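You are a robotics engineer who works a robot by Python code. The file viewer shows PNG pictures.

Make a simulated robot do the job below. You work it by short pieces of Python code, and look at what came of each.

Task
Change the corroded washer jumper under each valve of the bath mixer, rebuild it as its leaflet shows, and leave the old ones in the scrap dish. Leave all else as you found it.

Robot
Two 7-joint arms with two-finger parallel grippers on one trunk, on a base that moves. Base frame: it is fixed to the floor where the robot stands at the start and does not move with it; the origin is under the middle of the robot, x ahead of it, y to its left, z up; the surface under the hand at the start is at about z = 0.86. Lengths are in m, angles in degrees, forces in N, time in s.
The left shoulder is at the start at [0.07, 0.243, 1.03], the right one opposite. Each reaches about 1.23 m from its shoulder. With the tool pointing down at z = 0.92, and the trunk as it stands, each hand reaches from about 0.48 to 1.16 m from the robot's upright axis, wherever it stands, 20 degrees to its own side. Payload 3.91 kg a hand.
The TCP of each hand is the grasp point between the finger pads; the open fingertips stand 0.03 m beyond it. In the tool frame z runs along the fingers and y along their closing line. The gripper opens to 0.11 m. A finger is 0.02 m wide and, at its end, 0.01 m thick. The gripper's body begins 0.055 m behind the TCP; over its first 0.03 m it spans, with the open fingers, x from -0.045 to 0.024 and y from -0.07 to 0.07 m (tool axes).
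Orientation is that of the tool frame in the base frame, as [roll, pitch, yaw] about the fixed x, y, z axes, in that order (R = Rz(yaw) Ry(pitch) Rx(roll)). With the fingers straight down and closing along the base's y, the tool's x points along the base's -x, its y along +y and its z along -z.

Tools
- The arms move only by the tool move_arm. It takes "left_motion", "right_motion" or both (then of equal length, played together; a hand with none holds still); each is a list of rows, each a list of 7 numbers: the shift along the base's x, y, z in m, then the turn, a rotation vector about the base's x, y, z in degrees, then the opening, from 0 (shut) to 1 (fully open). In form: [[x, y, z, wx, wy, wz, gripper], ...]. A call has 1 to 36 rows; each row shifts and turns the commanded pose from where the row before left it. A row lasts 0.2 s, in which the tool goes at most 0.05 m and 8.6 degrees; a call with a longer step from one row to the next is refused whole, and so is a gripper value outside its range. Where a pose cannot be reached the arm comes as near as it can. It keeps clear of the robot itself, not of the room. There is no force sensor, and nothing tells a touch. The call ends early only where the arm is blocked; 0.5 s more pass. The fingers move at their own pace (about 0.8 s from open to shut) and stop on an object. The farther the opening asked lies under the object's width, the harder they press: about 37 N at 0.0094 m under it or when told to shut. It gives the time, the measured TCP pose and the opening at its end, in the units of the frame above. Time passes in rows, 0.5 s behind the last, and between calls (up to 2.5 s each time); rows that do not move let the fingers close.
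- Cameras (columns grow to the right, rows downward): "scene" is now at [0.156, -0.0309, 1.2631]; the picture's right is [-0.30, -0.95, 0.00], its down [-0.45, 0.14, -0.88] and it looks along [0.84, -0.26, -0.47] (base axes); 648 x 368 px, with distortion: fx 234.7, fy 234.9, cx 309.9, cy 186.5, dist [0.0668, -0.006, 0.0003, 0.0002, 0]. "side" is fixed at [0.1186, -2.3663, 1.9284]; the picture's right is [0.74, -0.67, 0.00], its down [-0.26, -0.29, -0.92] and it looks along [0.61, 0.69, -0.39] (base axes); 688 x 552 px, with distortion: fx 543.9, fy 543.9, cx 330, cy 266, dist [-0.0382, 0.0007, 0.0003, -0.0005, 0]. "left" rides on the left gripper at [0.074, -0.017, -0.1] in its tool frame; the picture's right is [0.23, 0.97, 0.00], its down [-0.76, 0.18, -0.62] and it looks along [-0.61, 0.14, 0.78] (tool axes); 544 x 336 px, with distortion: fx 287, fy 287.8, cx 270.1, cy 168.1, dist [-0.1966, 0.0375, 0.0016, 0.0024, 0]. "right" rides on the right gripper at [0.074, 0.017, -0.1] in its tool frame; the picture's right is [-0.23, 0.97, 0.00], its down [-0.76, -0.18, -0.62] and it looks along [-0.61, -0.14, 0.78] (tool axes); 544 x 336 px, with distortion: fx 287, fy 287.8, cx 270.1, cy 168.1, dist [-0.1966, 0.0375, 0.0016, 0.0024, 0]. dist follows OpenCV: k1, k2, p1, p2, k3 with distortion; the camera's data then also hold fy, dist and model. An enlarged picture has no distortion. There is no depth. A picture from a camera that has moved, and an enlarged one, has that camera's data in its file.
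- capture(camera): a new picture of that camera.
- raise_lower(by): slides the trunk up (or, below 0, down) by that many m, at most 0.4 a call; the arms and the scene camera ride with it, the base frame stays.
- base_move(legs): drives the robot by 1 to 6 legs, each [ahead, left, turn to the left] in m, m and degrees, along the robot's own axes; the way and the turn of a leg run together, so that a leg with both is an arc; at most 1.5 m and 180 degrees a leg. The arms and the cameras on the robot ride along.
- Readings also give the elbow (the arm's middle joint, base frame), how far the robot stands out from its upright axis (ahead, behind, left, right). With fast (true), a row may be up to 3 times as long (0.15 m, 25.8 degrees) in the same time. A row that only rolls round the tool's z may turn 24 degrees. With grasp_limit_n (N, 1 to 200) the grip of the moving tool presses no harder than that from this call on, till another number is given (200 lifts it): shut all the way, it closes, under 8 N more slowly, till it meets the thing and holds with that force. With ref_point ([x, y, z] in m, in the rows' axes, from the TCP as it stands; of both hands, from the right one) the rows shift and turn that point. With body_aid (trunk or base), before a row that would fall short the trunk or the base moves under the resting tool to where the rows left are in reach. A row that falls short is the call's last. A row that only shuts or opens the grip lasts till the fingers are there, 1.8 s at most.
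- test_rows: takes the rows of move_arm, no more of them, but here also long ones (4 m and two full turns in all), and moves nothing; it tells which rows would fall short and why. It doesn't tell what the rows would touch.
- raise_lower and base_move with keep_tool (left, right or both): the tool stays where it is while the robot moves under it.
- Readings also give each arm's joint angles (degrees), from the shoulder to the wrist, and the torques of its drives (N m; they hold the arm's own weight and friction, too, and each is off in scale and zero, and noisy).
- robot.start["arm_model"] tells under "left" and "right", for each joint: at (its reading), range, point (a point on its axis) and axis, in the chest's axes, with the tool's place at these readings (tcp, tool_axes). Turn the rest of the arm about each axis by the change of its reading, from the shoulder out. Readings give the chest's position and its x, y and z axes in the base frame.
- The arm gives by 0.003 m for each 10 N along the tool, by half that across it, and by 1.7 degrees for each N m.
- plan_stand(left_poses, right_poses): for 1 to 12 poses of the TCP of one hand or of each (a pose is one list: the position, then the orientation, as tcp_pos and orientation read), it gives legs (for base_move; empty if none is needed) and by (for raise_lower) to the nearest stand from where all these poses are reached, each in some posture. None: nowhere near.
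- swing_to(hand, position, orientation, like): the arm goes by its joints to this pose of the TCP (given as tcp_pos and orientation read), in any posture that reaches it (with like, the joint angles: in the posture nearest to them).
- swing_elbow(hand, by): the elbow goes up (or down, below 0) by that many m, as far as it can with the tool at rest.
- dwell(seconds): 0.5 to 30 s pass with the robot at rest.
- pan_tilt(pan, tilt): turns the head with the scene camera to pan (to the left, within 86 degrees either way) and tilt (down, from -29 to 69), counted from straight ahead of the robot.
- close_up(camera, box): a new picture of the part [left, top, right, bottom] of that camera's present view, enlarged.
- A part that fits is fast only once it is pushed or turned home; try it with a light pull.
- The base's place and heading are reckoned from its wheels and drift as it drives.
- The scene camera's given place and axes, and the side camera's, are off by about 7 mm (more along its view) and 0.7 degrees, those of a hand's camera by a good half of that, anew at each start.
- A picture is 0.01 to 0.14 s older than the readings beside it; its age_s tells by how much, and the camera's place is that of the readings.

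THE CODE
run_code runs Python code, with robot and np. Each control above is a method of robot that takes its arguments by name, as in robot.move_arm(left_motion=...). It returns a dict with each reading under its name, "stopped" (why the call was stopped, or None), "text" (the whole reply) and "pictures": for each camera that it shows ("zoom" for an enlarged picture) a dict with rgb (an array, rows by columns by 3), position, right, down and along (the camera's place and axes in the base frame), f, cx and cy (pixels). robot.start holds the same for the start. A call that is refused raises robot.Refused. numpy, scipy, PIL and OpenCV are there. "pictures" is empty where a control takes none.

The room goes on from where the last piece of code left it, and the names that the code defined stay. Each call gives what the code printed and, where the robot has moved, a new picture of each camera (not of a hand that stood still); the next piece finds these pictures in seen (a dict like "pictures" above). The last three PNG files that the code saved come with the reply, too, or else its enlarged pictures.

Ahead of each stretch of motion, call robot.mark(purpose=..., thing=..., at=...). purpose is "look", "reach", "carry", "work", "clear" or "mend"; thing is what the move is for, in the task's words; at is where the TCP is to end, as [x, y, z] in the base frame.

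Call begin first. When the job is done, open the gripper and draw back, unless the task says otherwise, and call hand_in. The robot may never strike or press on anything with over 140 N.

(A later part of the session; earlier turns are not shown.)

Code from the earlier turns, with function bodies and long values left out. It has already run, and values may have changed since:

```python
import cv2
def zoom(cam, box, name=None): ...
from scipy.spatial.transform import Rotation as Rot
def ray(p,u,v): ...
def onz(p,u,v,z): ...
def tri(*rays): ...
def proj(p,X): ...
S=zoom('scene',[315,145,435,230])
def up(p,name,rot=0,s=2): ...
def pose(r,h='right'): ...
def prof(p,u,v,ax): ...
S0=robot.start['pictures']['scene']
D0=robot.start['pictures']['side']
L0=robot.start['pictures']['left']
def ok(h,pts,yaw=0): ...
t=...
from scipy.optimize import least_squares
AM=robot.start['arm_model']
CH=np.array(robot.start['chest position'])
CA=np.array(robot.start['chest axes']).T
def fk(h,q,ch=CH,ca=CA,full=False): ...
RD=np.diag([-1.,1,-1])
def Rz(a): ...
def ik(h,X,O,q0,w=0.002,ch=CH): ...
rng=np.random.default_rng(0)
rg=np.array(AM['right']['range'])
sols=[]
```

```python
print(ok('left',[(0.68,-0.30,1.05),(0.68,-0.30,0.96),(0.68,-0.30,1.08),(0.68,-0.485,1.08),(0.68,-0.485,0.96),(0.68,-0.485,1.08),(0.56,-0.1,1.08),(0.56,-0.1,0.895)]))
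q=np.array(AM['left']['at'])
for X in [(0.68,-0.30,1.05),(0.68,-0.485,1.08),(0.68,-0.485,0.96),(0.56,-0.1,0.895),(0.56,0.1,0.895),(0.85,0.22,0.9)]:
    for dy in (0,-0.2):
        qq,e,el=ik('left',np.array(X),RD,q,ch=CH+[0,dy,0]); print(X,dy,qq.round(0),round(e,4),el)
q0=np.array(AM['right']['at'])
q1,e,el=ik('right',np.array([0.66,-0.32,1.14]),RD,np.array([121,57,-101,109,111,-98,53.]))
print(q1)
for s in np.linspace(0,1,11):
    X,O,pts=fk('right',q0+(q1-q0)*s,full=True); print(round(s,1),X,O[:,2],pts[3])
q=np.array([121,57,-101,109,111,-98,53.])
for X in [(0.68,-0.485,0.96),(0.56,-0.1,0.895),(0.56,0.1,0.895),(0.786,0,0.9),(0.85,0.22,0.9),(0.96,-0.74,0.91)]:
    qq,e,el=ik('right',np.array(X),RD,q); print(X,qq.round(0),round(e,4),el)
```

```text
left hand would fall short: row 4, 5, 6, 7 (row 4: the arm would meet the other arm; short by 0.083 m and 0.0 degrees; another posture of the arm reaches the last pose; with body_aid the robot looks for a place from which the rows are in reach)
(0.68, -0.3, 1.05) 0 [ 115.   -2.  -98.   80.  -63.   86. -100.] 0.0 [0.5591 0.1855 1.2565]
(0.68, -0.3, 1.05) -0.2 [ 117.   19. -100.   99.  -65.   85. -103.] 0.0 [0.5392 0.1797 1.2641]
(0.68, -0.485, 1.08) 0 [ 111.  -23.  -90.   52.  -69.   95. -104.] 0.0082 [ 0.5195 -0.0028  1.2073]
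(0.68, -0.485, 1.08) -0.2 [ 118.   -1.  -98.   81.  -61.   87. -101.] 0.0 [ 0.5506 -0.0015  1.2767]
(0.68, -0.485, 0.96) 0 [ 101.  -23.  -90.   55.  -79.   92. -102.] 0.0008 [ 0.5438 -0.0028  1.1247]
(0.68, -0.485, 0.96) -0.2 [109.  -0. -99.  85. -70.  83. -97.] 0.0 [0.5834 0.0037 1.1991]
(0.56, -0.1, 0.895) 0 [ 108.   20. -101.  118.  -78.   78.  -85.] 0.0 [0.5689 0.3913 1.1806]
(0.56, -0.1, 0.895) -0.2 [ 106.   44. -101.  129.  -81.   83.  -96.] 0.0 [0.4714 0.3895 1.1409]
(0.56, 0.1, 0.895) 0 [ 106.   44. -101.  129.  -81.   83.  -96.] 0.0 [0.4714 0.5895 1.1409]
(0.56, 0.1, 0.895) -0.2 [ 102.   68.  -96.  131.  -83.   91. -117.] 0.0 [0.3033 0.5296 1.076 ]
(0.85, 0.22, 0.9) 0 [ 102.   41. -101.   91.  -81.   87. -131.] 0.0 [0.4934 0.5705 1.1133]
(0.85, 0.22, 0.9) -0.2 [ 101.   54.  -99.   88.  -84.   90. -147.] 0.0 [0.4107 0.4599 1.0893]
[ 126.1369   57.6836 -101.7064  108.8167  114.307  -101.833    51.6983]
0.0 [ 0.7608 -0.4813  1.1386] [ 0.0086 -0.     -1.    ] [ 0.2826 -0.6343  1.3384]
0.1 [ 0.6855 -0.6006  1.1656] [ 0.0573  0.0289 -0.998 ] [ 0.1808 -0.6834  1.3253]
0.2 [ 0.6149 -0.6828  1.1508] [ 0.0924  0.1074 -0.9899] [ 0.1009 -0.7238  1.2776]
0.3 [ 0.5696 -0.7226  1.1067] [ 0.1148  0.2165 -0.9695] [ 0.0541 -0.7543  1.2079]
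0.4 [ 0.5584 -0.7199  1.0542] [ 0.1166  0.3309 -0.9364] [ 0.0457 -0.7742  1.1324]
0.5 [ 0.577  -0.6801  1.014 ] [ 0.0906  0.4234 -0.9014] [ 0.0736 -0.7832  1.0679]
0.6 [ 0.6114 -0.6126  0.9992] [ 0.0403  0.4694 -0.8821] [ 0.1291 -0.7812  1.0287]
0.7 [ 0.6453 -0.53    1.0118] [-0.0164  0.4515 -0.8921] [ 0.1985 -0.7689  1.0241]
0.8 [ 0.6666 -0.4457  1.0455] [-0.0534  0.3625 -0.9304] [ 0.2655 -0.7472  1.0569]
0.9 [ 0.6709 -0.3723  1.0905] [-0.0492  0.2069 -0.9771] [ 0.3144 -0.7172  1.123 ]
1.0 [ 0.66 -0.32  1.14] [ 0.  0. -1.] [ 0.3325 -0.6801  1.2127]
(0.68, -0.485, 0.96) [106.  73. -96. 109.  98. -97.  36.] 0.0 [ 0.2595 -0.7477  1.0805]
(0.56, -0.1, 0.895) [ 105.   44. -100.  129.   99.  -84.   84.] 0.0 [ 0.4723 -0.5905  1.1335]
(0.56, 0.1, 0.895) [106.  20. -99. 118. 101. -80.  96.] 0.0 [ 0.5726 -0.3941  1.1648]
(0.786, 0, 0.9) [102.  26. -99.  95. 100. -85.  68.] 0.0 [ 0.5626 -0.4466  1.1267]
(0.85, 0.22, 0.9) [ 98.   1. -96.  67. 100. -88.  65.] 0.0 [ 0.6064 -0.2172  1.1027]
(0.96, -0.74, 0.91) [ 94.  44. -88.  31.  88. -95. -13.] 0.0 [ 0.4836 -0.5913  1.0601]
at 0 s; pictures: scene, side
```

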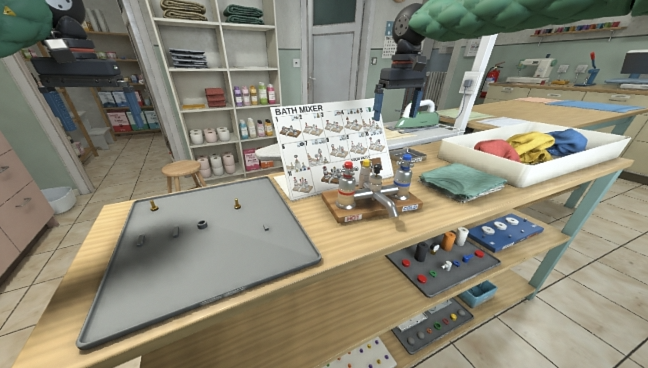

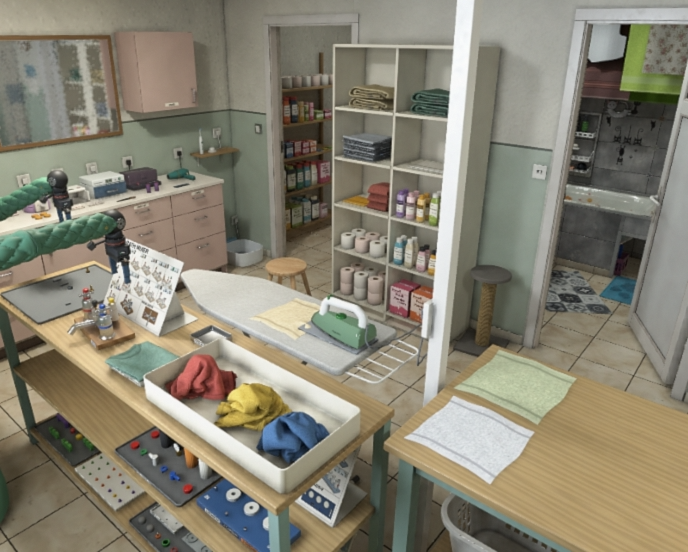

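```python
q=np.array(AM['left']['at'])
pts=[(0.68,-0.30,1.05),(0.68,-0.485,1.08),(0.68,-0.485,0.96),(0.58,-0.1,0.895),(0.58,0.1,0.895),(0.85,0.22,0.9),(0.955,-0.72,0.91),(0.955,-0.72,1.0)]
for b in [(0.03,-0.43),(0.05,-0.45)]:
    for X in pts:
        qq,e,el=ik('left',np.array(X)-[0.011,0,-0.008],RD,q,ch=CH+[b[0],b[1],0]); print(b,X,qq.round(0),round(e,4),el)
print(robot.plan_stand(left_poses=[list(p)+[180,0,180] for p in pts])['text'])
a=zoom('side',[0,380,200,552],'z1.png')
```

```text
(0.03, -0.43) (0.68, -0.3, 1.05) [ 119.   43. -100.  115.  -67.   90. -110.] 0.0 [0.4672 0.1577 1.2296]
(0.03, -0.43) (0.68, -0.485, 1.08) [ 121.   24.  -99.  106.  -62.   87. -101.] 0.0 [ 0.5392 -0.0017  1.2877]
(0.03, -0.43) (0.68, -0.485, 0.96) [ 112.   24. -101.  110.  -72.   82.  -97.] 0.0 [0.5726 0.0029 1.2148]
(0.03, -0.43) (0.58, -0.1, 0.895) [ 101.   73.  -94.  133.  -83.   93. -119.] 0.0 [0.294  0.3174 1.0664]
(0.03, -0.43) (0.58, 0.1, 0.895) [  62.   89.  -54.  124.  -86.   97. -145.] 0.0 [0.1413 0.3531 1.0328]
(0.03, -0.43) (0.85, 0.22, 0.9) [ 100.   67.  -97.   80.  -87.   93. -167.] 0.0 [0.3448 0.2946 1.0688]
(0.03, -0.43) (0.955, -0.72, 0.91) [  98.  -13.  -97.   41.  -79.   90. -127.] 0.0 [ 0.6148 -0.3431  1.0968]
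(0.03, -0.43) (0.955, -0.72, 1.0) [ 104.  -15.  -97.   36.  -74.   95. -129.] 0.0 [ 0.6006 -0.3594  1.1463]
(0.05, -0.45) (0.68, -0.3, 1.05) [ 120.   46. -100.  118.  -66.   91. -110.] 0.0 [0.4698 0.1586 1.2237]
(0.05, -0.45) (0.68, -0.485, 1.08) [ 122.   26.  -98.  109.  -61.   87. -100.] 0.0 [0.5492 0.0009 1.2872]
(0.05, -0.45) (0.68, -0.485, 0.96) [ 113.   27. -100.  114.  -72.   82.  -96.] 0.0 [0.5831 0.0048 1.2149]
(0.05, -0.45) (0.58, -0.1, 0.895) [  99.   76.  -91.  135.  -83.   94. -121.] 0.0 [0.2827 0.3089 1.0559]
(0.05, -0.45) (0.58, 0.1, 0.895) [  11.  108.  -14.  125.  -77.   77. -151.] 0.0 [0.1257 0.3092 1.1943]
(0.05, -0.45) (0.85, 0.22, 0.9) [ 100.   69.  -96.   81.  -87.   94. -168.] 0.0 [0.3438 0.285  1.0646]
(0.05, -0.45) (0.955, -0.72, 0.91) [  99.   -8.  -98.   50.  -77.   89. -123.] 0.0 [ 0.6443 -0.3191  1.1097]
(0.05, -0.45) (0.955, -0.72, 1.0) [ 105.   -9.  -98.   46.  -72.   93. -125.] 0.0 [ 0.6307 -0.3312  1.1626]
legs: [[0.15, -0.6, 0.0]]
by: 0.0
at 0 s; pictures: scene, side, z1.png
```

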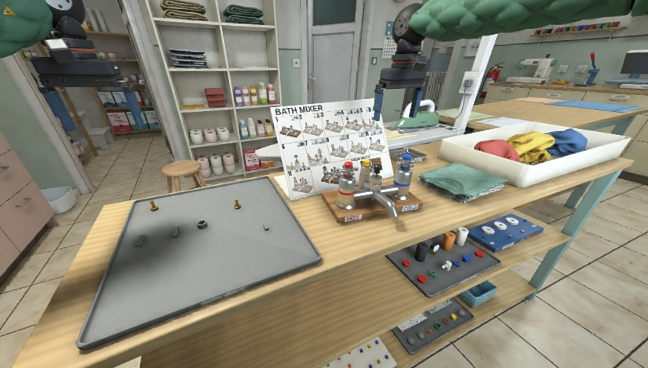

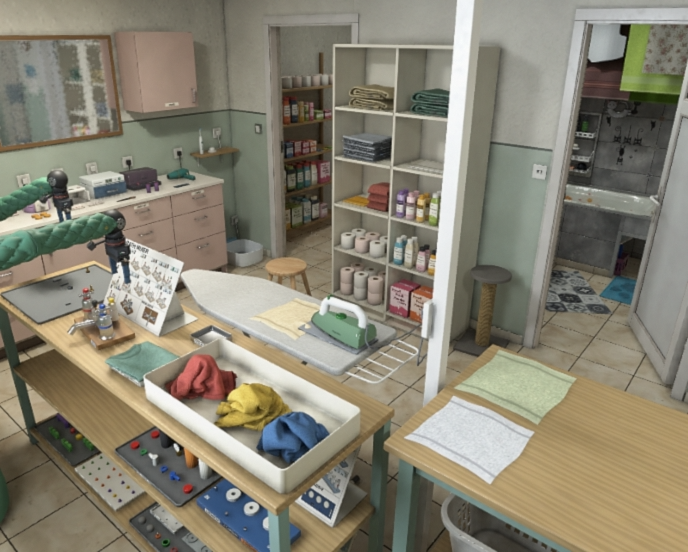

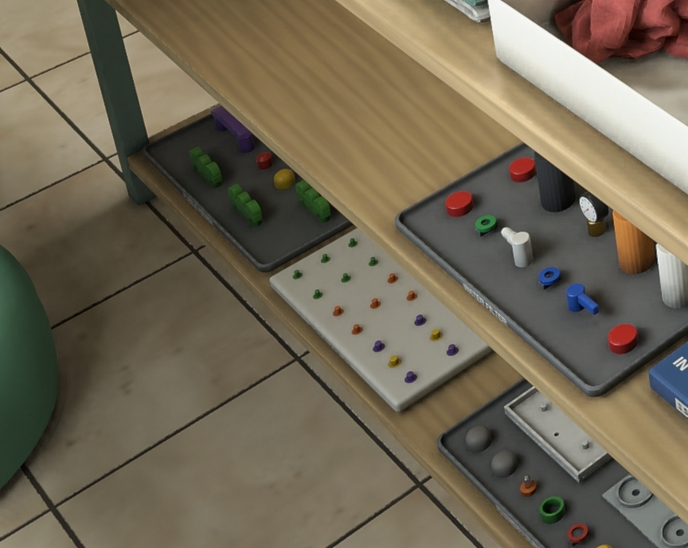

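```python
robot.mark(purpose='reach',thing='hot valve of the bath mixer',at=[0.835,-0.184,1.149])
r=robot.base_move(legs=[[0.03,-0.42,0]])
print(r['text'])
r=robot.pan_tilt(pan=15,tilt=30)
print(r['text'])
```

```text
clock: 3.2
left_tcp_pos: [0.8361, -0.1781, 1.1483]
left_orientation: [179.9, -0.1, -179.8]
left_grip_width: 0.1098
left_joint angles: [101.2, 40.8, -71.5, 89.8, -81.1, 115.4, -127.6]
left_joint torques: [45.14, -4.48, 17.3, -1.73, -0.32, -0.03, -0.06]
left_elbow: [0.5227, 0.1531, 1.1238]
right_tcp_pos: [0.8052, -0.8967, 1.1299]
right_orientation: [179.8, -0.2, -179.7]
right_grip_width: 0.1101
right_joint angles: [-29.9, 131.4, 33.1, 90.0, 125.0, -86.0, 21.2]
right_joint torques: [33.82, 28.14, 18.39, -8.48, -0.04, 0.38, -0.05]
right_elbow: [0.3166, -1.0516, 1.3383]
trunk travel left (down, up): [-0.475, 0.465]
robot x, y, heading: [0.0304, -0.4107, 0.0]
stands out: [0.871, 0.27, 0.662, 0.734]
chest position: [0.0408, -0.4182, 1.0298]
chest axes: [[0.9999, 0.0042, -0.0094], [-0.0041, 1.0, 0.0017], [0.0094, -0.0017, 1.0]]
head pan, tilt: [-17.4, 27.7]
clock: 4.6
left_tcp_pos: [0.8362, -0.1774, 1.1498]
left_orientation: [180.0, -0.1, -179.7]
left_grip_width: 0.1098
left_joint angles: [101.2, 40.8, -71.5, 89.8, -81.1, 115.4, -127.6]
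left_joint torques: [47.53, -6.66, 17.52, -1.95, -0.01, 0.23, 0.14]
left_elbow: [0.5195, 0.157, 1.1285]
right_tcp_pos: [0.8045, -0.894, 1.1295]
right_orientation: [179.9, -0.2, -179.7]
right_grip_width: 0.1101
right_joint angles: [-29.9, 131.4, 33.1, 90.1, 125.0, -86.0, 21.3]
right_joint torques: [33.89, 28.47, 19.85, -8.6, -0.1, 0.24, -0.23]
right_elbow: [0.3166, -1.0516, 1.3383]
trunk travel left (down, up): [-0.475, 0.465]
robot x, y, heading: [0.0304, -0.4104, 0.1]
stands out: [0.872, 0.27, 0.663, 0.733]
chest position: [0.0414, -0.4164, 1.0298]
chest axes: [[0.9999, 0.0046, -0.0095], [-0.0046, 1.0, 0.0011], [0.0095, -0.0011, 1.0]]
head pan, tilt: [15.1, 30.1]
at 5 s; pictures: scene, right, left, side
```

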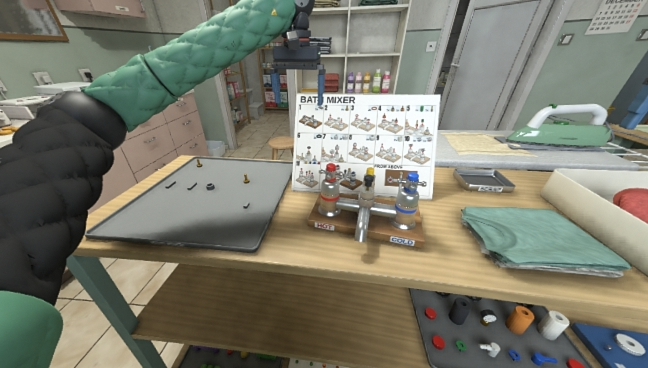

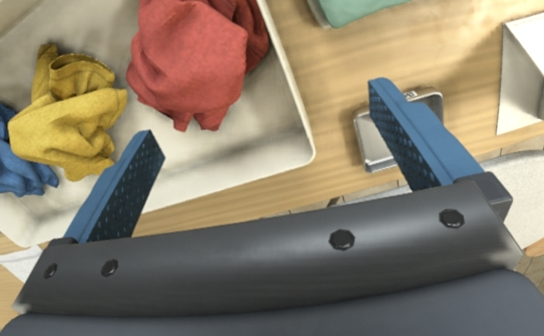

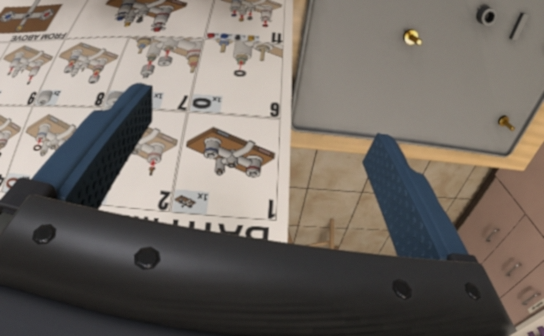

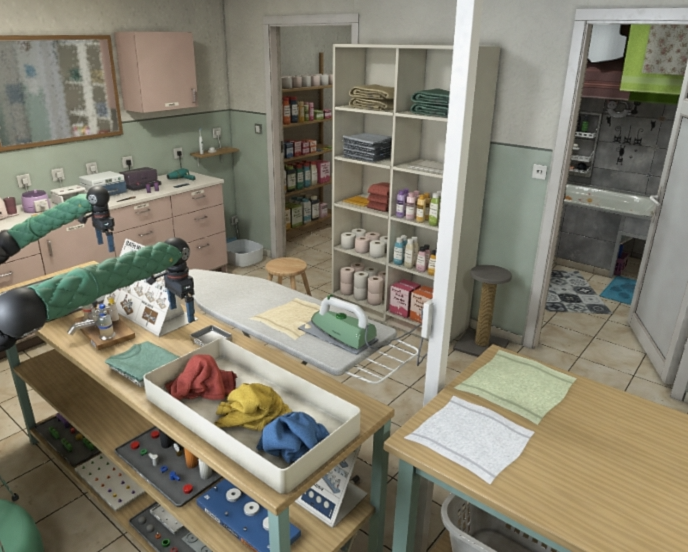

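```python
L1=seen['left']; S1=seen['scene']; r1=r
a=zoom('left',[170,110,290,215]); up(a,'z1.png',180)
a=zoom('scene',[293,100,370,145]); up(a,'z2.png')
a=zoom('scene',[362,100,440,145]); up(a,'z3.png')
```

```text
at 5 s; pictures: z1.png, z2.png, z3.png
```

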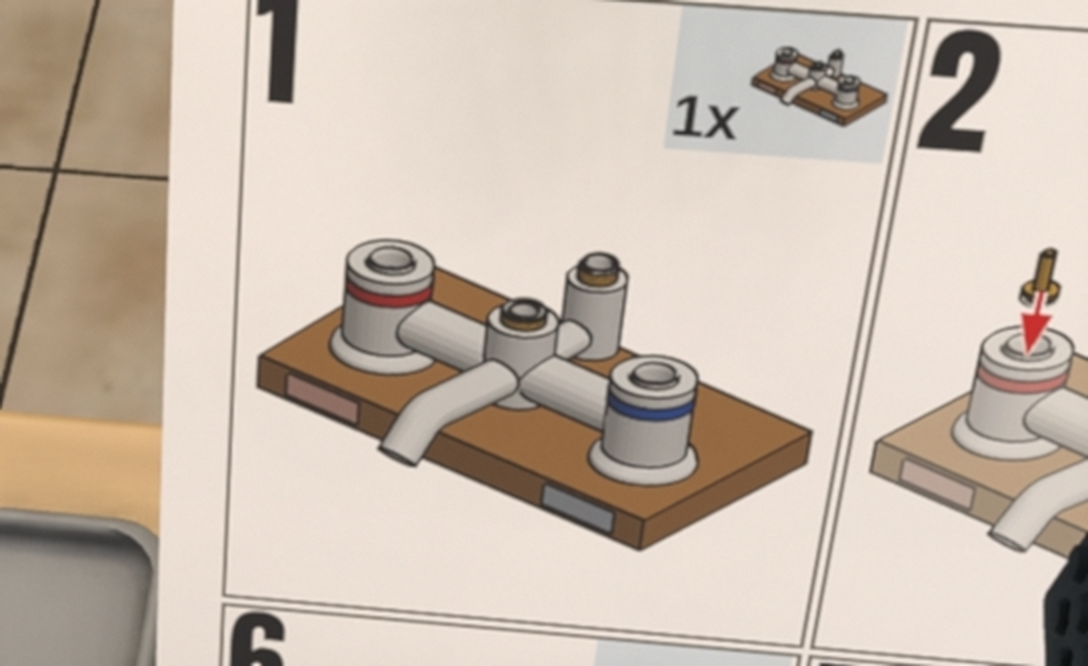

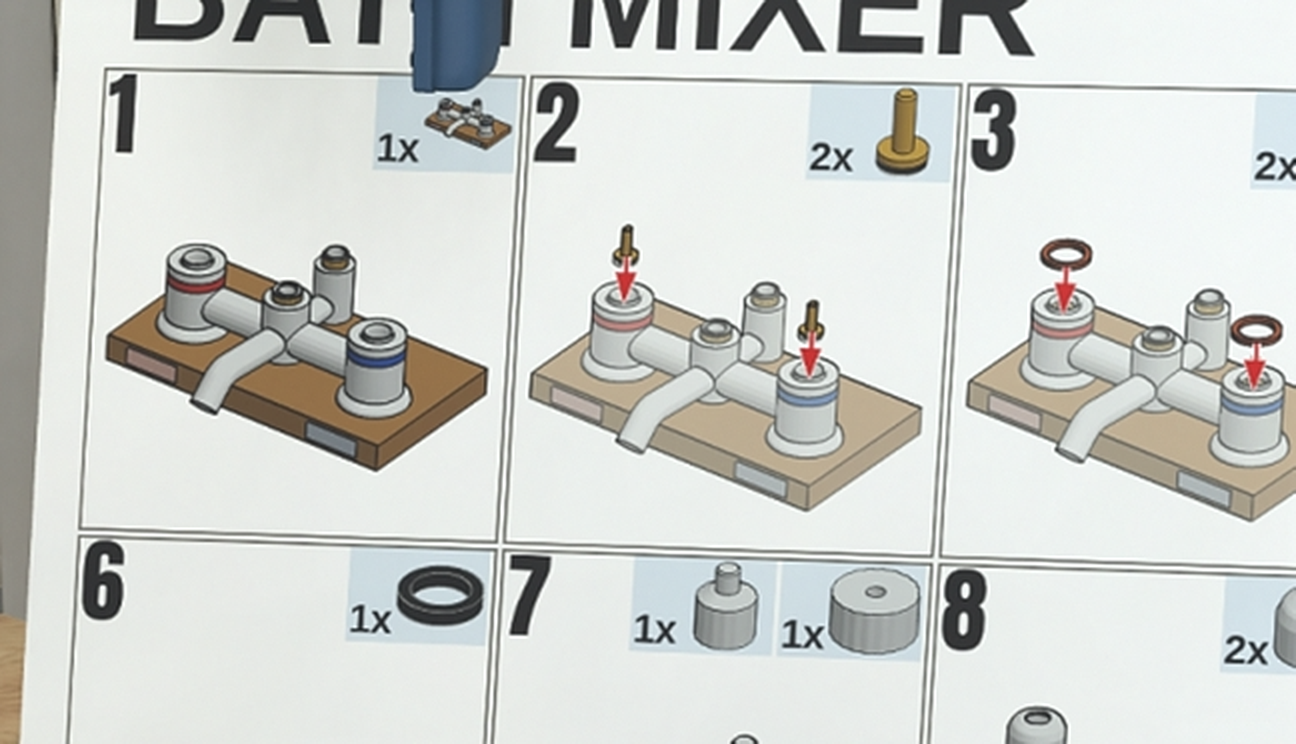

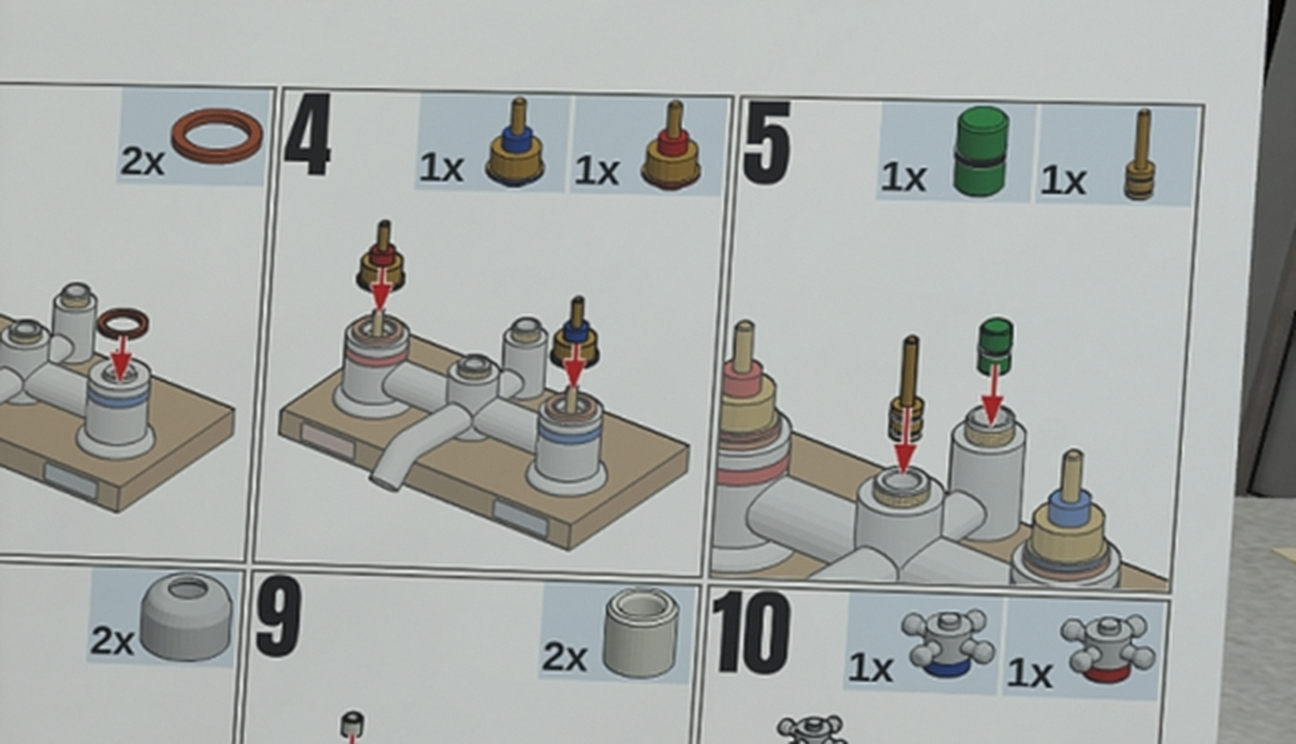

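```python
la=zoom('left',[100,70,190,140]); up(la,'z1.png')
lb=zoom('left',[340,120,430,190]); up(lb,'z2.png')
S2=zoom('scene',[300,160,430,250]); up(S2,'z3.png')
P,Rm=pose(r1,'left')
print('cam in tool',Rm.T@(L1['position']-P),[Rm.T@L1[k] for k in('right','down','along')])
for a in (la,lb,S2): print({k:v for k,v in a.items() if k!='rgb'})
```

```text
cam in tool [ 0.0729 -0.0175 -0.0991] [array([ 0.2265,  0.974 , -0.0021]), array([-0.7625,  0.176 , -0.6226]), array([-0.606 ,  0.1427,  0.7825])]
{'position': array([ 0.7636, -0.1953,  1.249 ]), 'right': array([-0.2316,  0.9728,  0.0025]), 'down': array([0.7627, 0.18  , 0.6213]), 'along': array([ 0.6039,  0.1459, -0.7836]), 'f': 1176.3, 'cx': 830.9, 'cy': 450.1, 'age_s': 0.073}
{'position': array([ 0.7636, -0.1953,  1.249 ]), 'right': array([-0.2316,  0.9728,  0.0025]), 'down': array([0.7627, 0.18  , 0.6213]), 'along': array([ 0.6039,  0.1459, -0.7836]), 'f': 1276.8, 'cx': -266.3, 'cy': 229.7, 'age_s': 0.073}
{'position': array([ 0.1876, -0.3909,  1.2591]), 'right': array([ 0.2645, -0.9644, -0.0036]), 'down': array([-0.4917, -0.1316, -0.8608]), 'along': array([ 0.8296,  0.2294, -0.509 ]), 'f': 975.3, 'cx': 99.1, 'cy': 109.7, 'age_s': 0.089}
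at 5 s; pictures: z1.png, z2.png, z3.png
```

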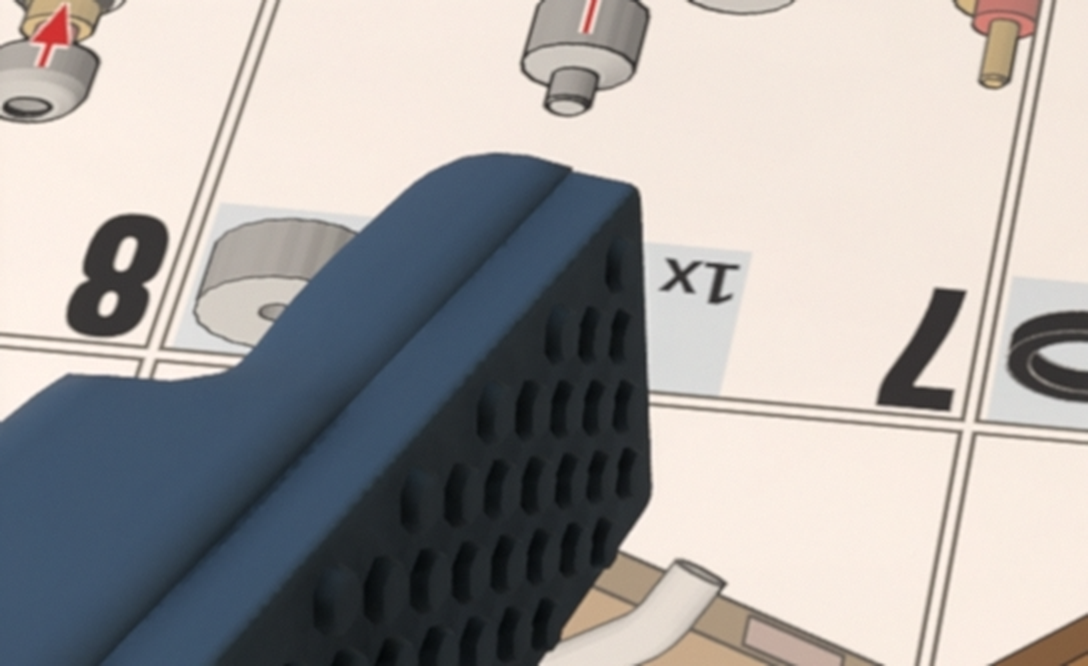

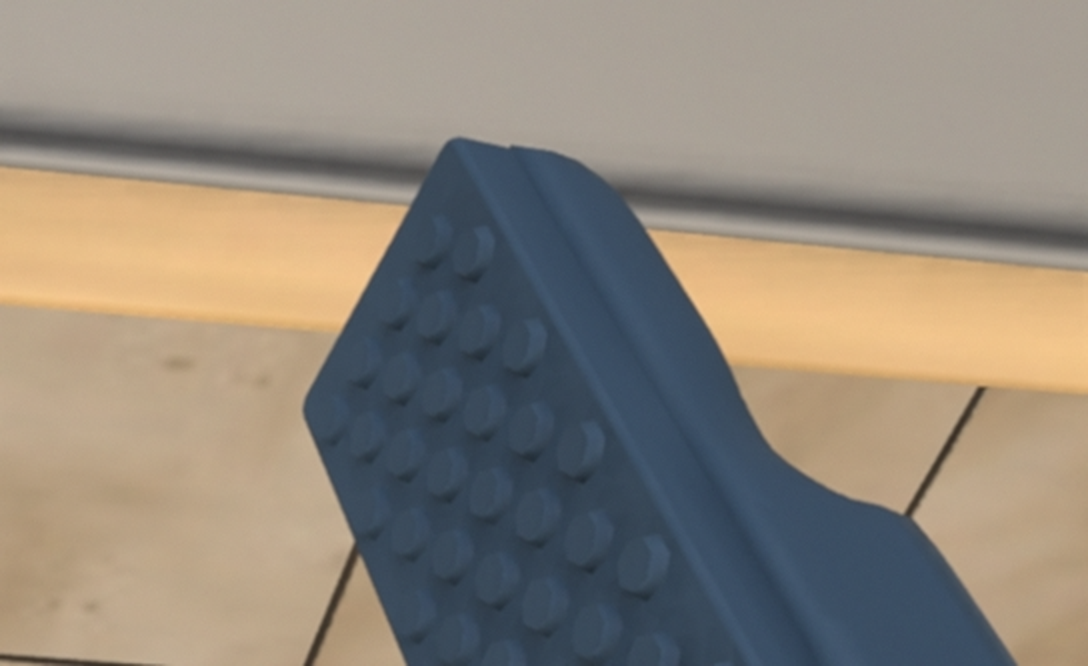

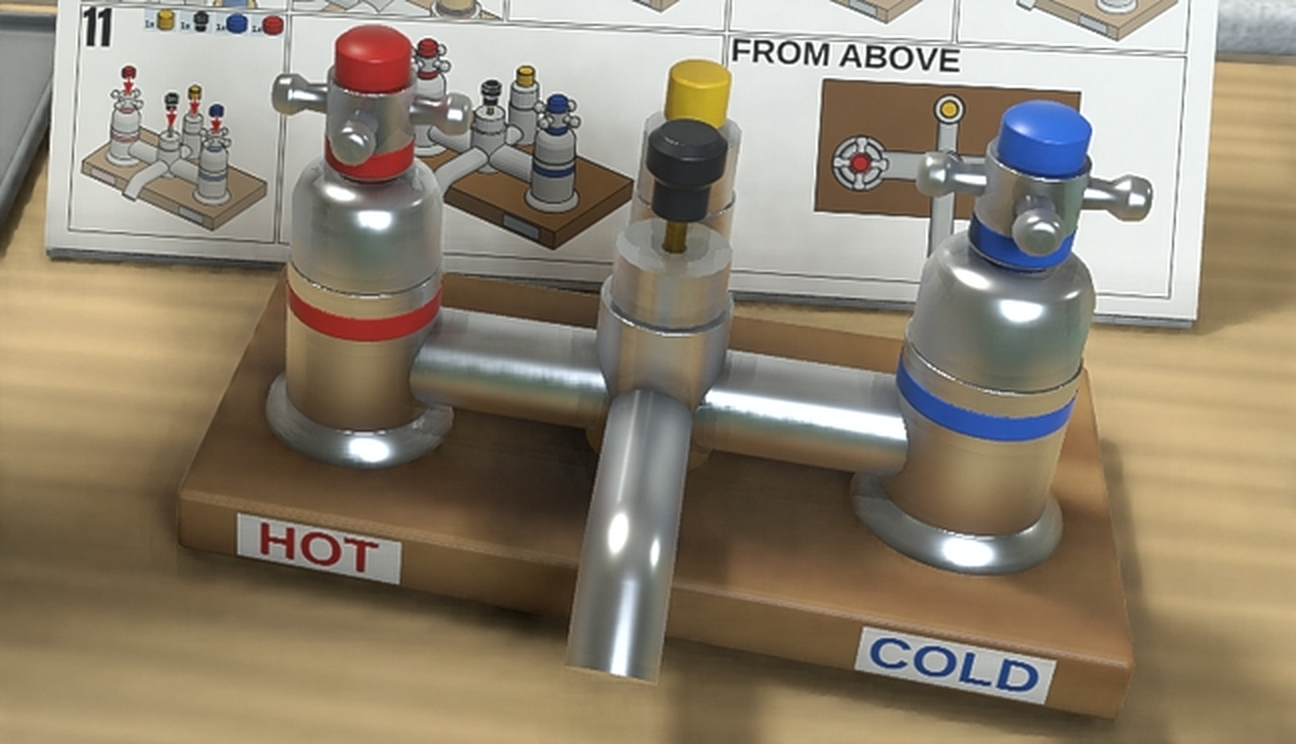

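```python
CMD=np.array([0.8361,-0.1778,1.1490]); YAW=0.0; GRIP=1.0
LOG=[]
def path(wps,rad=0.03,vmax=0.045,v0=0.012,v1=0.008,acc=0.012):
    pts=[CMD.copy()]+[np.array(w,float) for w in wps]
    pts=[pts[0]]+[p for a,p in zip(pts,pts[1:]) if np.linalg.norm(p-a)>1e-7]
    if len(pts)==1: return np.zeros((0,3))
    rads=list(rad) if hasattr(rad,'__len__') else [rad]*len(pts)
    dense=[pts[0]]
    for i in range(1,len(pts)-1):
        a,b,c=pts[i-1],pts[i],pts[i+1]; la_,lc=np.linalg.norm(b-a),np.linalg.norm(c-b)
        ra=min(rads[i-1],la_*(1 if i==1 else .5)); rc=min(rads[i-1],lc*(1 if i==len(pts)-2 else .5))
        p0=b+(a-b)/la_*ra; p2=b+(c-b)/lc*rc
        for t in np.linspace(0,1,15): dense.append((1-t)**2*p0+2*t*(1-t)*b+t*t*p2)
    dense.append(pts[-1]); dense=np.array(dense)
    s=np.r_[0,np.cumsum(np.linalg.norm(np.diff(dense,axis=0),axis=1))]; Lt=s[-1]
    n=1
    while True:
        st=np.array([min(vmax,v0+acc*i,v1+acc*(n-1-i)) for i in range(n)])
        if st.sum()>=Lt: break
        n+=1
    ss=np.cumsum(st)*Lt/st.sum()
    return np.stack([np.interp(ss,s,dense[:,k]) for k in range(3)],1)
def play(P,grip=None,yaw=None,gspan=(0,1),yspan=(0,1),limit=None,pre=None,show=True):
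    global CMD,YAW,GRIP,last
    P=np.atleast_2d(P); n=len(P); rows=[]; prev=CMD.copy(); py=YAW
    g1=GRIP if grip is None else grip; y1=YAW if yaw is None else yaw
    for i,p in enumerate(P):
        f=lambda sp: float(np.clip(((i+1)/n-sp[0])/max(sp[1]-sp[0],1e-6),0,1))
        g=GRIP+(g1-GRIP)*f(gspan); y=YAW+(y1-YAW)*f(yspan)
        rows.append([*map(float,p-prev),0,0,float(y-py),float(g)]); prev=p; py=y
    kw={} if limit is None else {'grasp_limit_n':limit}
    r=robot.move_arm(left_motion=rows,**kw)
    CMD=prev.copy(); YAW=py; GRIP=g1; last=r
    LOG.append((CMD.copy(),YAW,np.array(r['left_tcp_pos']),np.array(r['left_orientation']),r['left_grip_width'],np.array(r['left_joint angles']),np.array(r['left_joint torques'])))
    if show: print('t',r['clock'],'n',n,'cmd',CMD,'read-cmd mm',((np.array(r['left_tcp_pos'])-CMD)*1e3).round(1),r['left_orientation'],'w',r['left_grip_width'],'stop',r['stopped'],'\n   q',r['left_joint angles'],'tq',r['left_joint torques'],'trunk',r['trunk travel left (down, up)'])
    return r
def go(wps,grip=None,yaw=None,gspan=(0,1),yspan=(0,1),limit=None,**k):
    return play(path(wps,**k),grip,yaw,gspan,yspan,limit)
def setgrip(g,limit=None): return play([CMD.copy()],g,limit=limit)
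W=lambda w: w/0.11
print('hot from 2 scene views',tri(ray(S,211,78),ray(S2,373/2,42/2)),'cold',tri(ray(S,464,47),ray(S2,1047/2,119/2)))
robot.mark(purpose='reach',thing='red button of the hot valve',at=[0.68,-0.303,1.095])
r=go([(0.68,-0.303,1.095)],grip=W(0.045))
```

```text
hot from 2 scene views (array([ 0.6852, -0.305 ,  1.0202]), [1.0098190225328492e-06, 1.009819022728942e-06]) cold (array([ 0.6803, -0.4841,  1.0222]), [5.116488788097898e-05, 5.116488788092121e-05])
t 7.4 n 8 cmd [ 0.68  -0.303  1.095] read-cmd mm [-0.9  0.9  1.3] [179.8, 0.0, -179.7] w 0.0449 stop None 
   q [111.8, 41.4, -86.2, 112.7, -68.1, 100.2, -106.2] tq [41.44, -9.01, 18.98, -8.79, -0.08, 0.23, 0.01] trunk [-0.475, 0.465]
at 7 s; pictures: scene, left, side
```

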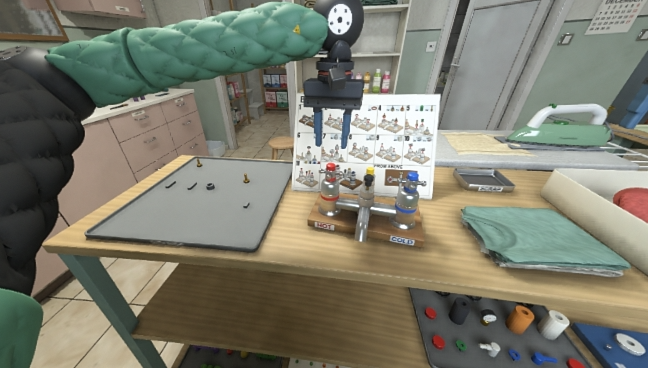

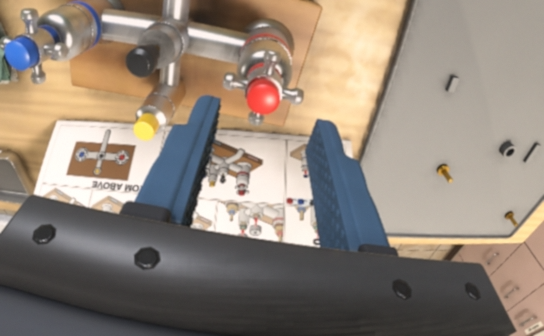

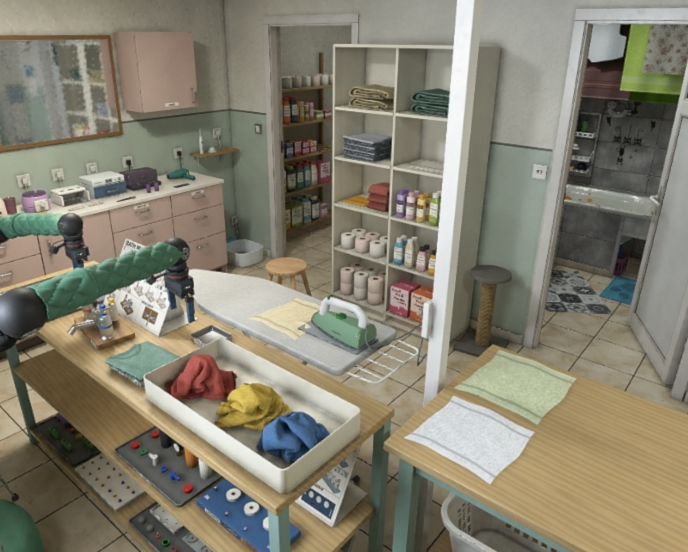

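```python
L2=seen['left']; r2=r
lc=zoom('left',[160,85,250,155]); up(lc,'z1.png')
ld=zoom('left',[280,105,370,175]); up(ld,'z2.png')
le=zoom('left',[200,15,330,130]); up(le,'z3.png')
for a in (lc,ld,le): print({k:v for k,v in a.items() if k!='rgb'},a['rgb'].shape)
```

```text
{'position': array([ 0.6064, -0.3199,  1.1964]), 'right': array([-0.2306,  0.9731,  0.0061]), 'down': array([0.7617, 0.1766, 0.6233]), 'along': array([ 0.6055,  0.1483, -0.782 ]), 'f': 1284.4, 'cx': 577.1, 'cy': 391.3, 'age_s': 0.08} (333, 544, 3)
{'position': array([ 0.6064, -0.3199,  1.1964]), 'right': array([-0.2306,  0.9731,  0.0061]), 'down': array([0.7617, 0.1766, 0.6233]), 'along': array([ 0.6055,  0.1483, -0.782 ]), 'f': 1323.6, 'cx': 11.0, 'cy': 300.7, 'age_s': 0.08} (333, 544, 3)
{'position': array([ 0.6064, -0.3199,  1.1964]), 'right': array([-0.2306,  0.9731,  0.0061]), 'down': array([0.7617, 0.1766, 0.6233]), 'along': array([ 0.6055,  0.1483, -0.782 ]), 'f': 750.0, 'cx': 287.7, 'cy': 432.3, 'age_s': 0.08} (333, 544, 3)
at 7 s; pictures: z1.png, z2.png, z3.png
```

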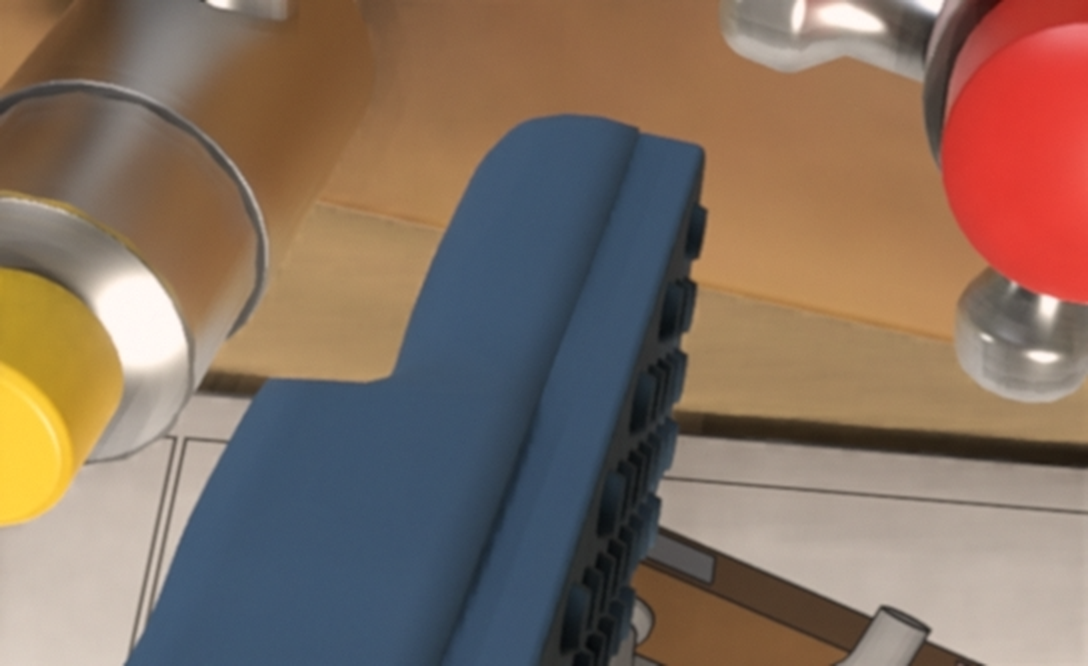

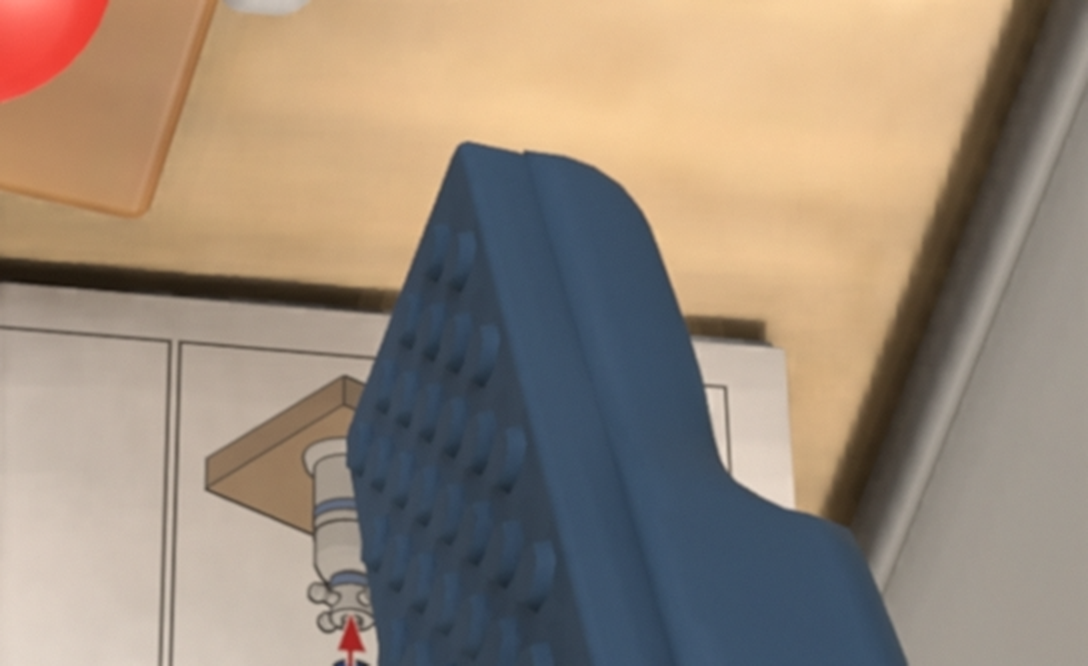

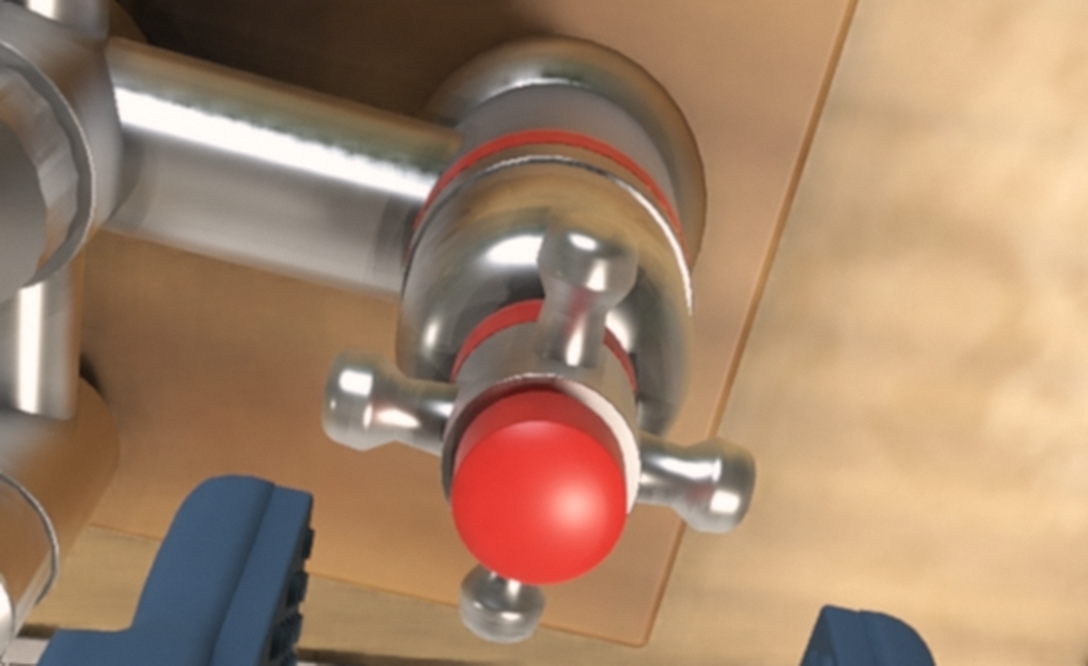

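```python
C0=np.array([0.074,-0.017,-0.1])
A0=np.array([[0.2279,0.9736,0],[-0.7617,0.1784,-0.6225],[-0.6062,0.142,0.7826]]).T
u,s_,vt=np.linalg.svd(A0); A0=u@vt
def nrm(p,u,v):
    if 'dist' in p:
        K=np.array([[p['f'],0,p['cx']],[0,p['fy'],p['cy']],[0,0,1.]])
        return cv2.undistortPointsIter(np.array([[[u,v]]],float),K,np.array(p['dist'],float),None,None,(3,100,1e-9))[0,0]
    return np.array([(u-p['cx'])/p['f'],(v-p['cy'])/p['f']])
def n2(p,u,v): return nrm(p,(u-0.5)/2,(v-0.5)/2)
FOBS=[(0.1098,-1,'n',n2(la,638,186)),(0.1098,-1,'k',n2(la,572,168)),(0.1098,-1,'f',n2(la,652,497)),
(0.1098,1,'n',n2(lb,456,137)),(0.1098,1,'k',n2(lb,512,146)),(0.1098,1,'f',n2(lb,303,409)),
(0.0449,-1,'n',n2(lc,703,147)),(0.0449,-1,'k',n2(lc,638,127)),
(0.0449,1,'n',n2(ld,464,141)),(0.0449,1,'k',n2(ld,526,151)),(0.0449,1,'f',n2(ld,349,433))]
def camT(c): return C0+c[:3], Rot.from_rotvec(c[3:6]).as_matrix()@A0
def pn(C,A,X):
    Y=(np.asarray(X)-C)@A; return Y[...,:2]/Y[...,2:3]
def fres(c,g):
    C,A=camT(c); res=[]
    for w,s,k,o in FOBS:
        X={'n':[g[0],s*(w/2+g[1]),0.03],'f':[-g[0],s*(w/2+g[1]),0.03],'k':[g[2],s*(w/2+g[3]),0.03+g[4]]}[k]
        res+=list((pn(C,A,X)-o)/0.001)
    return np.r_[res,(g[0]-0.01)/0.002,(g[2]-g[0])/0.0005,g[4]/0.0005]
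def f(x): return np.r_[fres(x[:6],x[6:]),x[:3]/0.004,x[3:6]/np.radians(0.4)]
s=least_squares(f,np.r_[np.zeros(6),0.01,0.0007,0.01,0.004,0],x_scale=0.001)
print(s.x[:3]*1e3,np.degrees(s.x[3:6]),s.x[6:]*1e3); print(s.fun.round(1))
print(np.sqrt(np.diag(np.linalg.inv(s.jac.T@s.jac)))*1e3)
CAL=s.x[:6].copy(); FG=s.x[6:].copy()
```

```text
[-4.7716  3.5777  9.1355] [ 0.1982 -0.2472 -0.0389] [ 9.5612  0.819   9.7781  4.1725 -0.0196]
[ 0.3 -0.2  0.3 -0.2 -0.5 -0.1 -0.8 -0.1 -0.1 -0.1  0.7 -1.4  0.3 -0.3 -0.2  0.4 -0.4  0.1  0.2  0.1  0.3  2.  -0.2  0.4 -0.  -1.2  0.9  2.3  0.5
 -0.6 -0.1]
[0.7799 0.5064 0.5379 3.0063 6.1481 1.6847 0.0711 0.1284 0.1958 0.1443 0.3425]
at 7 s; pictures: none, as the robot has not moved
```

```python
ORI0=Rot.from_euler('xyz',[179.92,-0.05,-179.73],degrees=True).as_matrix()
def camW(cmd,yaw=0,cal=None):
    C,A=camT(CAL if cal is None else cal); Rm=Rz(yaw)@ORI0
    return np.array(cmd)+Rm@C, Rm@A
def fix(p,cmd=None,yaw=None):
    q=dict(p); q['cmd']=(CMD if cmd is None else np.array(cmd)).copy(); q['yaw']=YAW if yaw is None else yaw
    C,A=camW(q['cmd'],q['yaw']); q['position']=C;q['right'],q['down'],q['along']=A.T; return q
def r2_(p,u,v): return ray(p,(u-0.5)/2,(v-0.5)/2)
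L2f=fix(L2); L1f=fix(L1,[0.8361,-0.1778,1.149]); lef=fix(le)
for z in (1.005,1.01,1.015,1.02): print(z,onz(lef,540/2,500/2,z))
print('j2 base',tri(ray(L1f,410,37),ray(L2f,442,170)),'j1',tri(ray(L1f,503,121),ray(L2f,509,216)))
S3=zoom('scene',[305,125,365,200]); up(S3,'z1.png')
print({k:v for k,v in S3.items() if k!='rgb'})
```

```text
1.005 [ 0.6942 -0.3021  1.005 ]
1.01 [ 0.6919 -0.3025  1.01  ]
1.015 [ 0.6896 -0.3029  1.015 ]
1.02 [ 0.6873 -0.3034  1.02  ]
j2 base (array([0.8022, 0.0041, 0.8631]), [0.0011713470694367423, 0.0011713470694368084]) j1 (array([0.8671, 0.2358, 0.864 ]), [0.0009781457401975648, 0.0009781457401975328])
{'position': array([ 0.1868, -0.3913,  1.2582]), 'right': array([ 0.2646, -0.9644, -0.0037]), 'down': array([-0.4911, -0.1314, -0.8611]), 'along': array([ 0.8299,  0.2296, -0.5084]), 'f': 1169.7, 'cx': 199.4, 'cy': 304.8, 'age_s': 0.096}
at 7 s; pictures: z1.png
```

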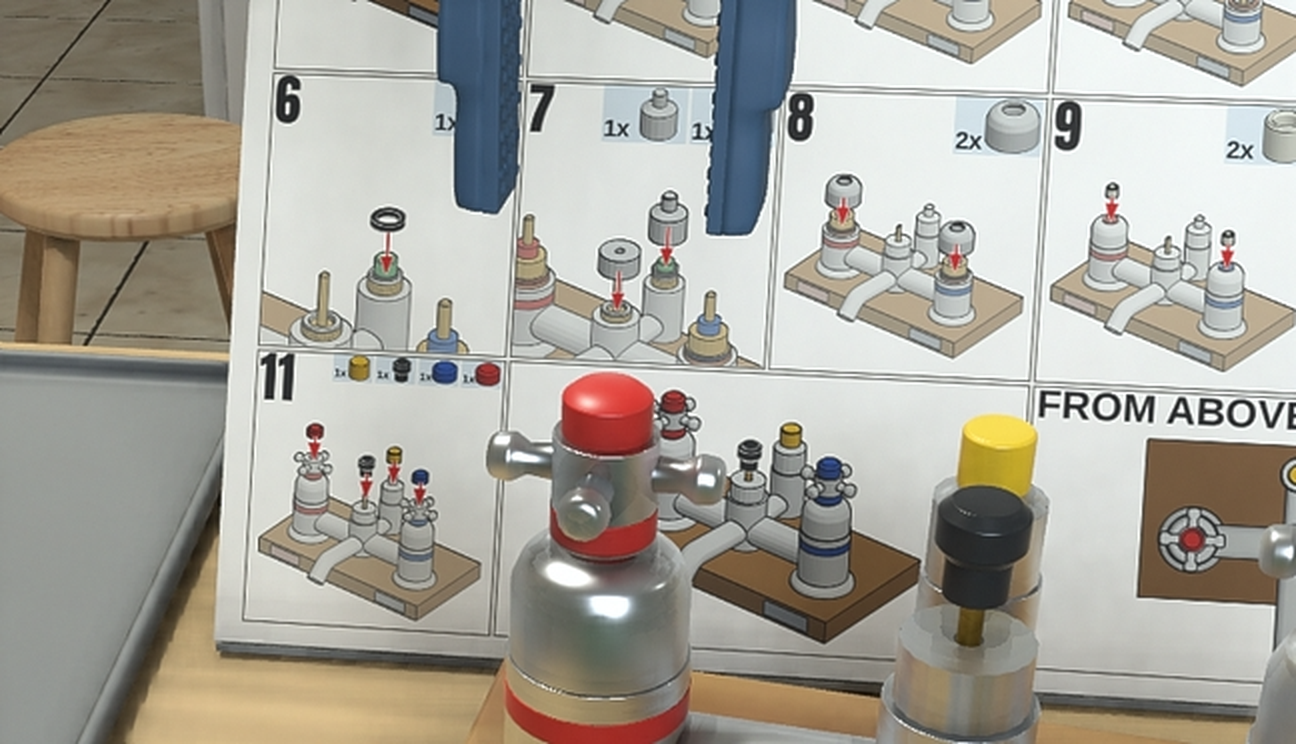

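```python
tips=[CMD+ORI0@np.array([FG[0],s*(0.0449/2+FG[1]),0.03]) for s in (1,-1)]
pr=proj(S3,np.array(tips)); ob=(np.array([[497,213],[708,234]])-.5)/2
print(pr,ob); off=(ob-pr).mean(0); print(off)
X,e=tri(ray(S3,(609-.5)/2-off[0],(396-.5)/2-off[1]),r2_(lef,540,500)); print(X,e)
```

```text
[[246.3056 113.713 ]
 [349.4062 123.6071]] [[248.25 106.25]
 [353.75 116.75]]
[ 3.1441 -7.1601]
[ 0.6903 -0.3029  1.0133] [4.743037604411267e-05, 4.743037604406463e-05]
at 7 s; pictures: none, as the robot has not moved
```

```python
robot.mark(purpose='reach',thing='red button of the hot valve',at=[0.69,-0.303,1.037])
r=go([(0.690,-0.303,1.06),(0.690,-0.303,1.037)],grip=W(0.036),rad=0.015)
L3=fix(robot.capture(camera='left')['pictures']['left'])
lf=fix(zoom('left',[195,45,345,175])); up(lf,'z1.png')
S4=zoom('scene',[305,150,365,200]); up(S4,'z2.png')
D4=zoom('side',[65,270,115,320]); up(D4,'z3.png')
```

```text
t 9.2 n 4 cmd [ 0.69  -0.303  1.037] read-cmd mm [-1.1  1.2  0.5] [179.9, -0.3, -179.8] w 0.0365 stop None 
   q [107.7, 42.1, -88.2, 114.6, -72.5, 96.8, -106.2] tq [42.2, -6.44, 17.72, -4.39, -0.41, 0.03, 0.03] trunk [-0.475, 0.465]
at 9 s; pictures: scene, left, side, z1.png, z2.png, z3.png
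```

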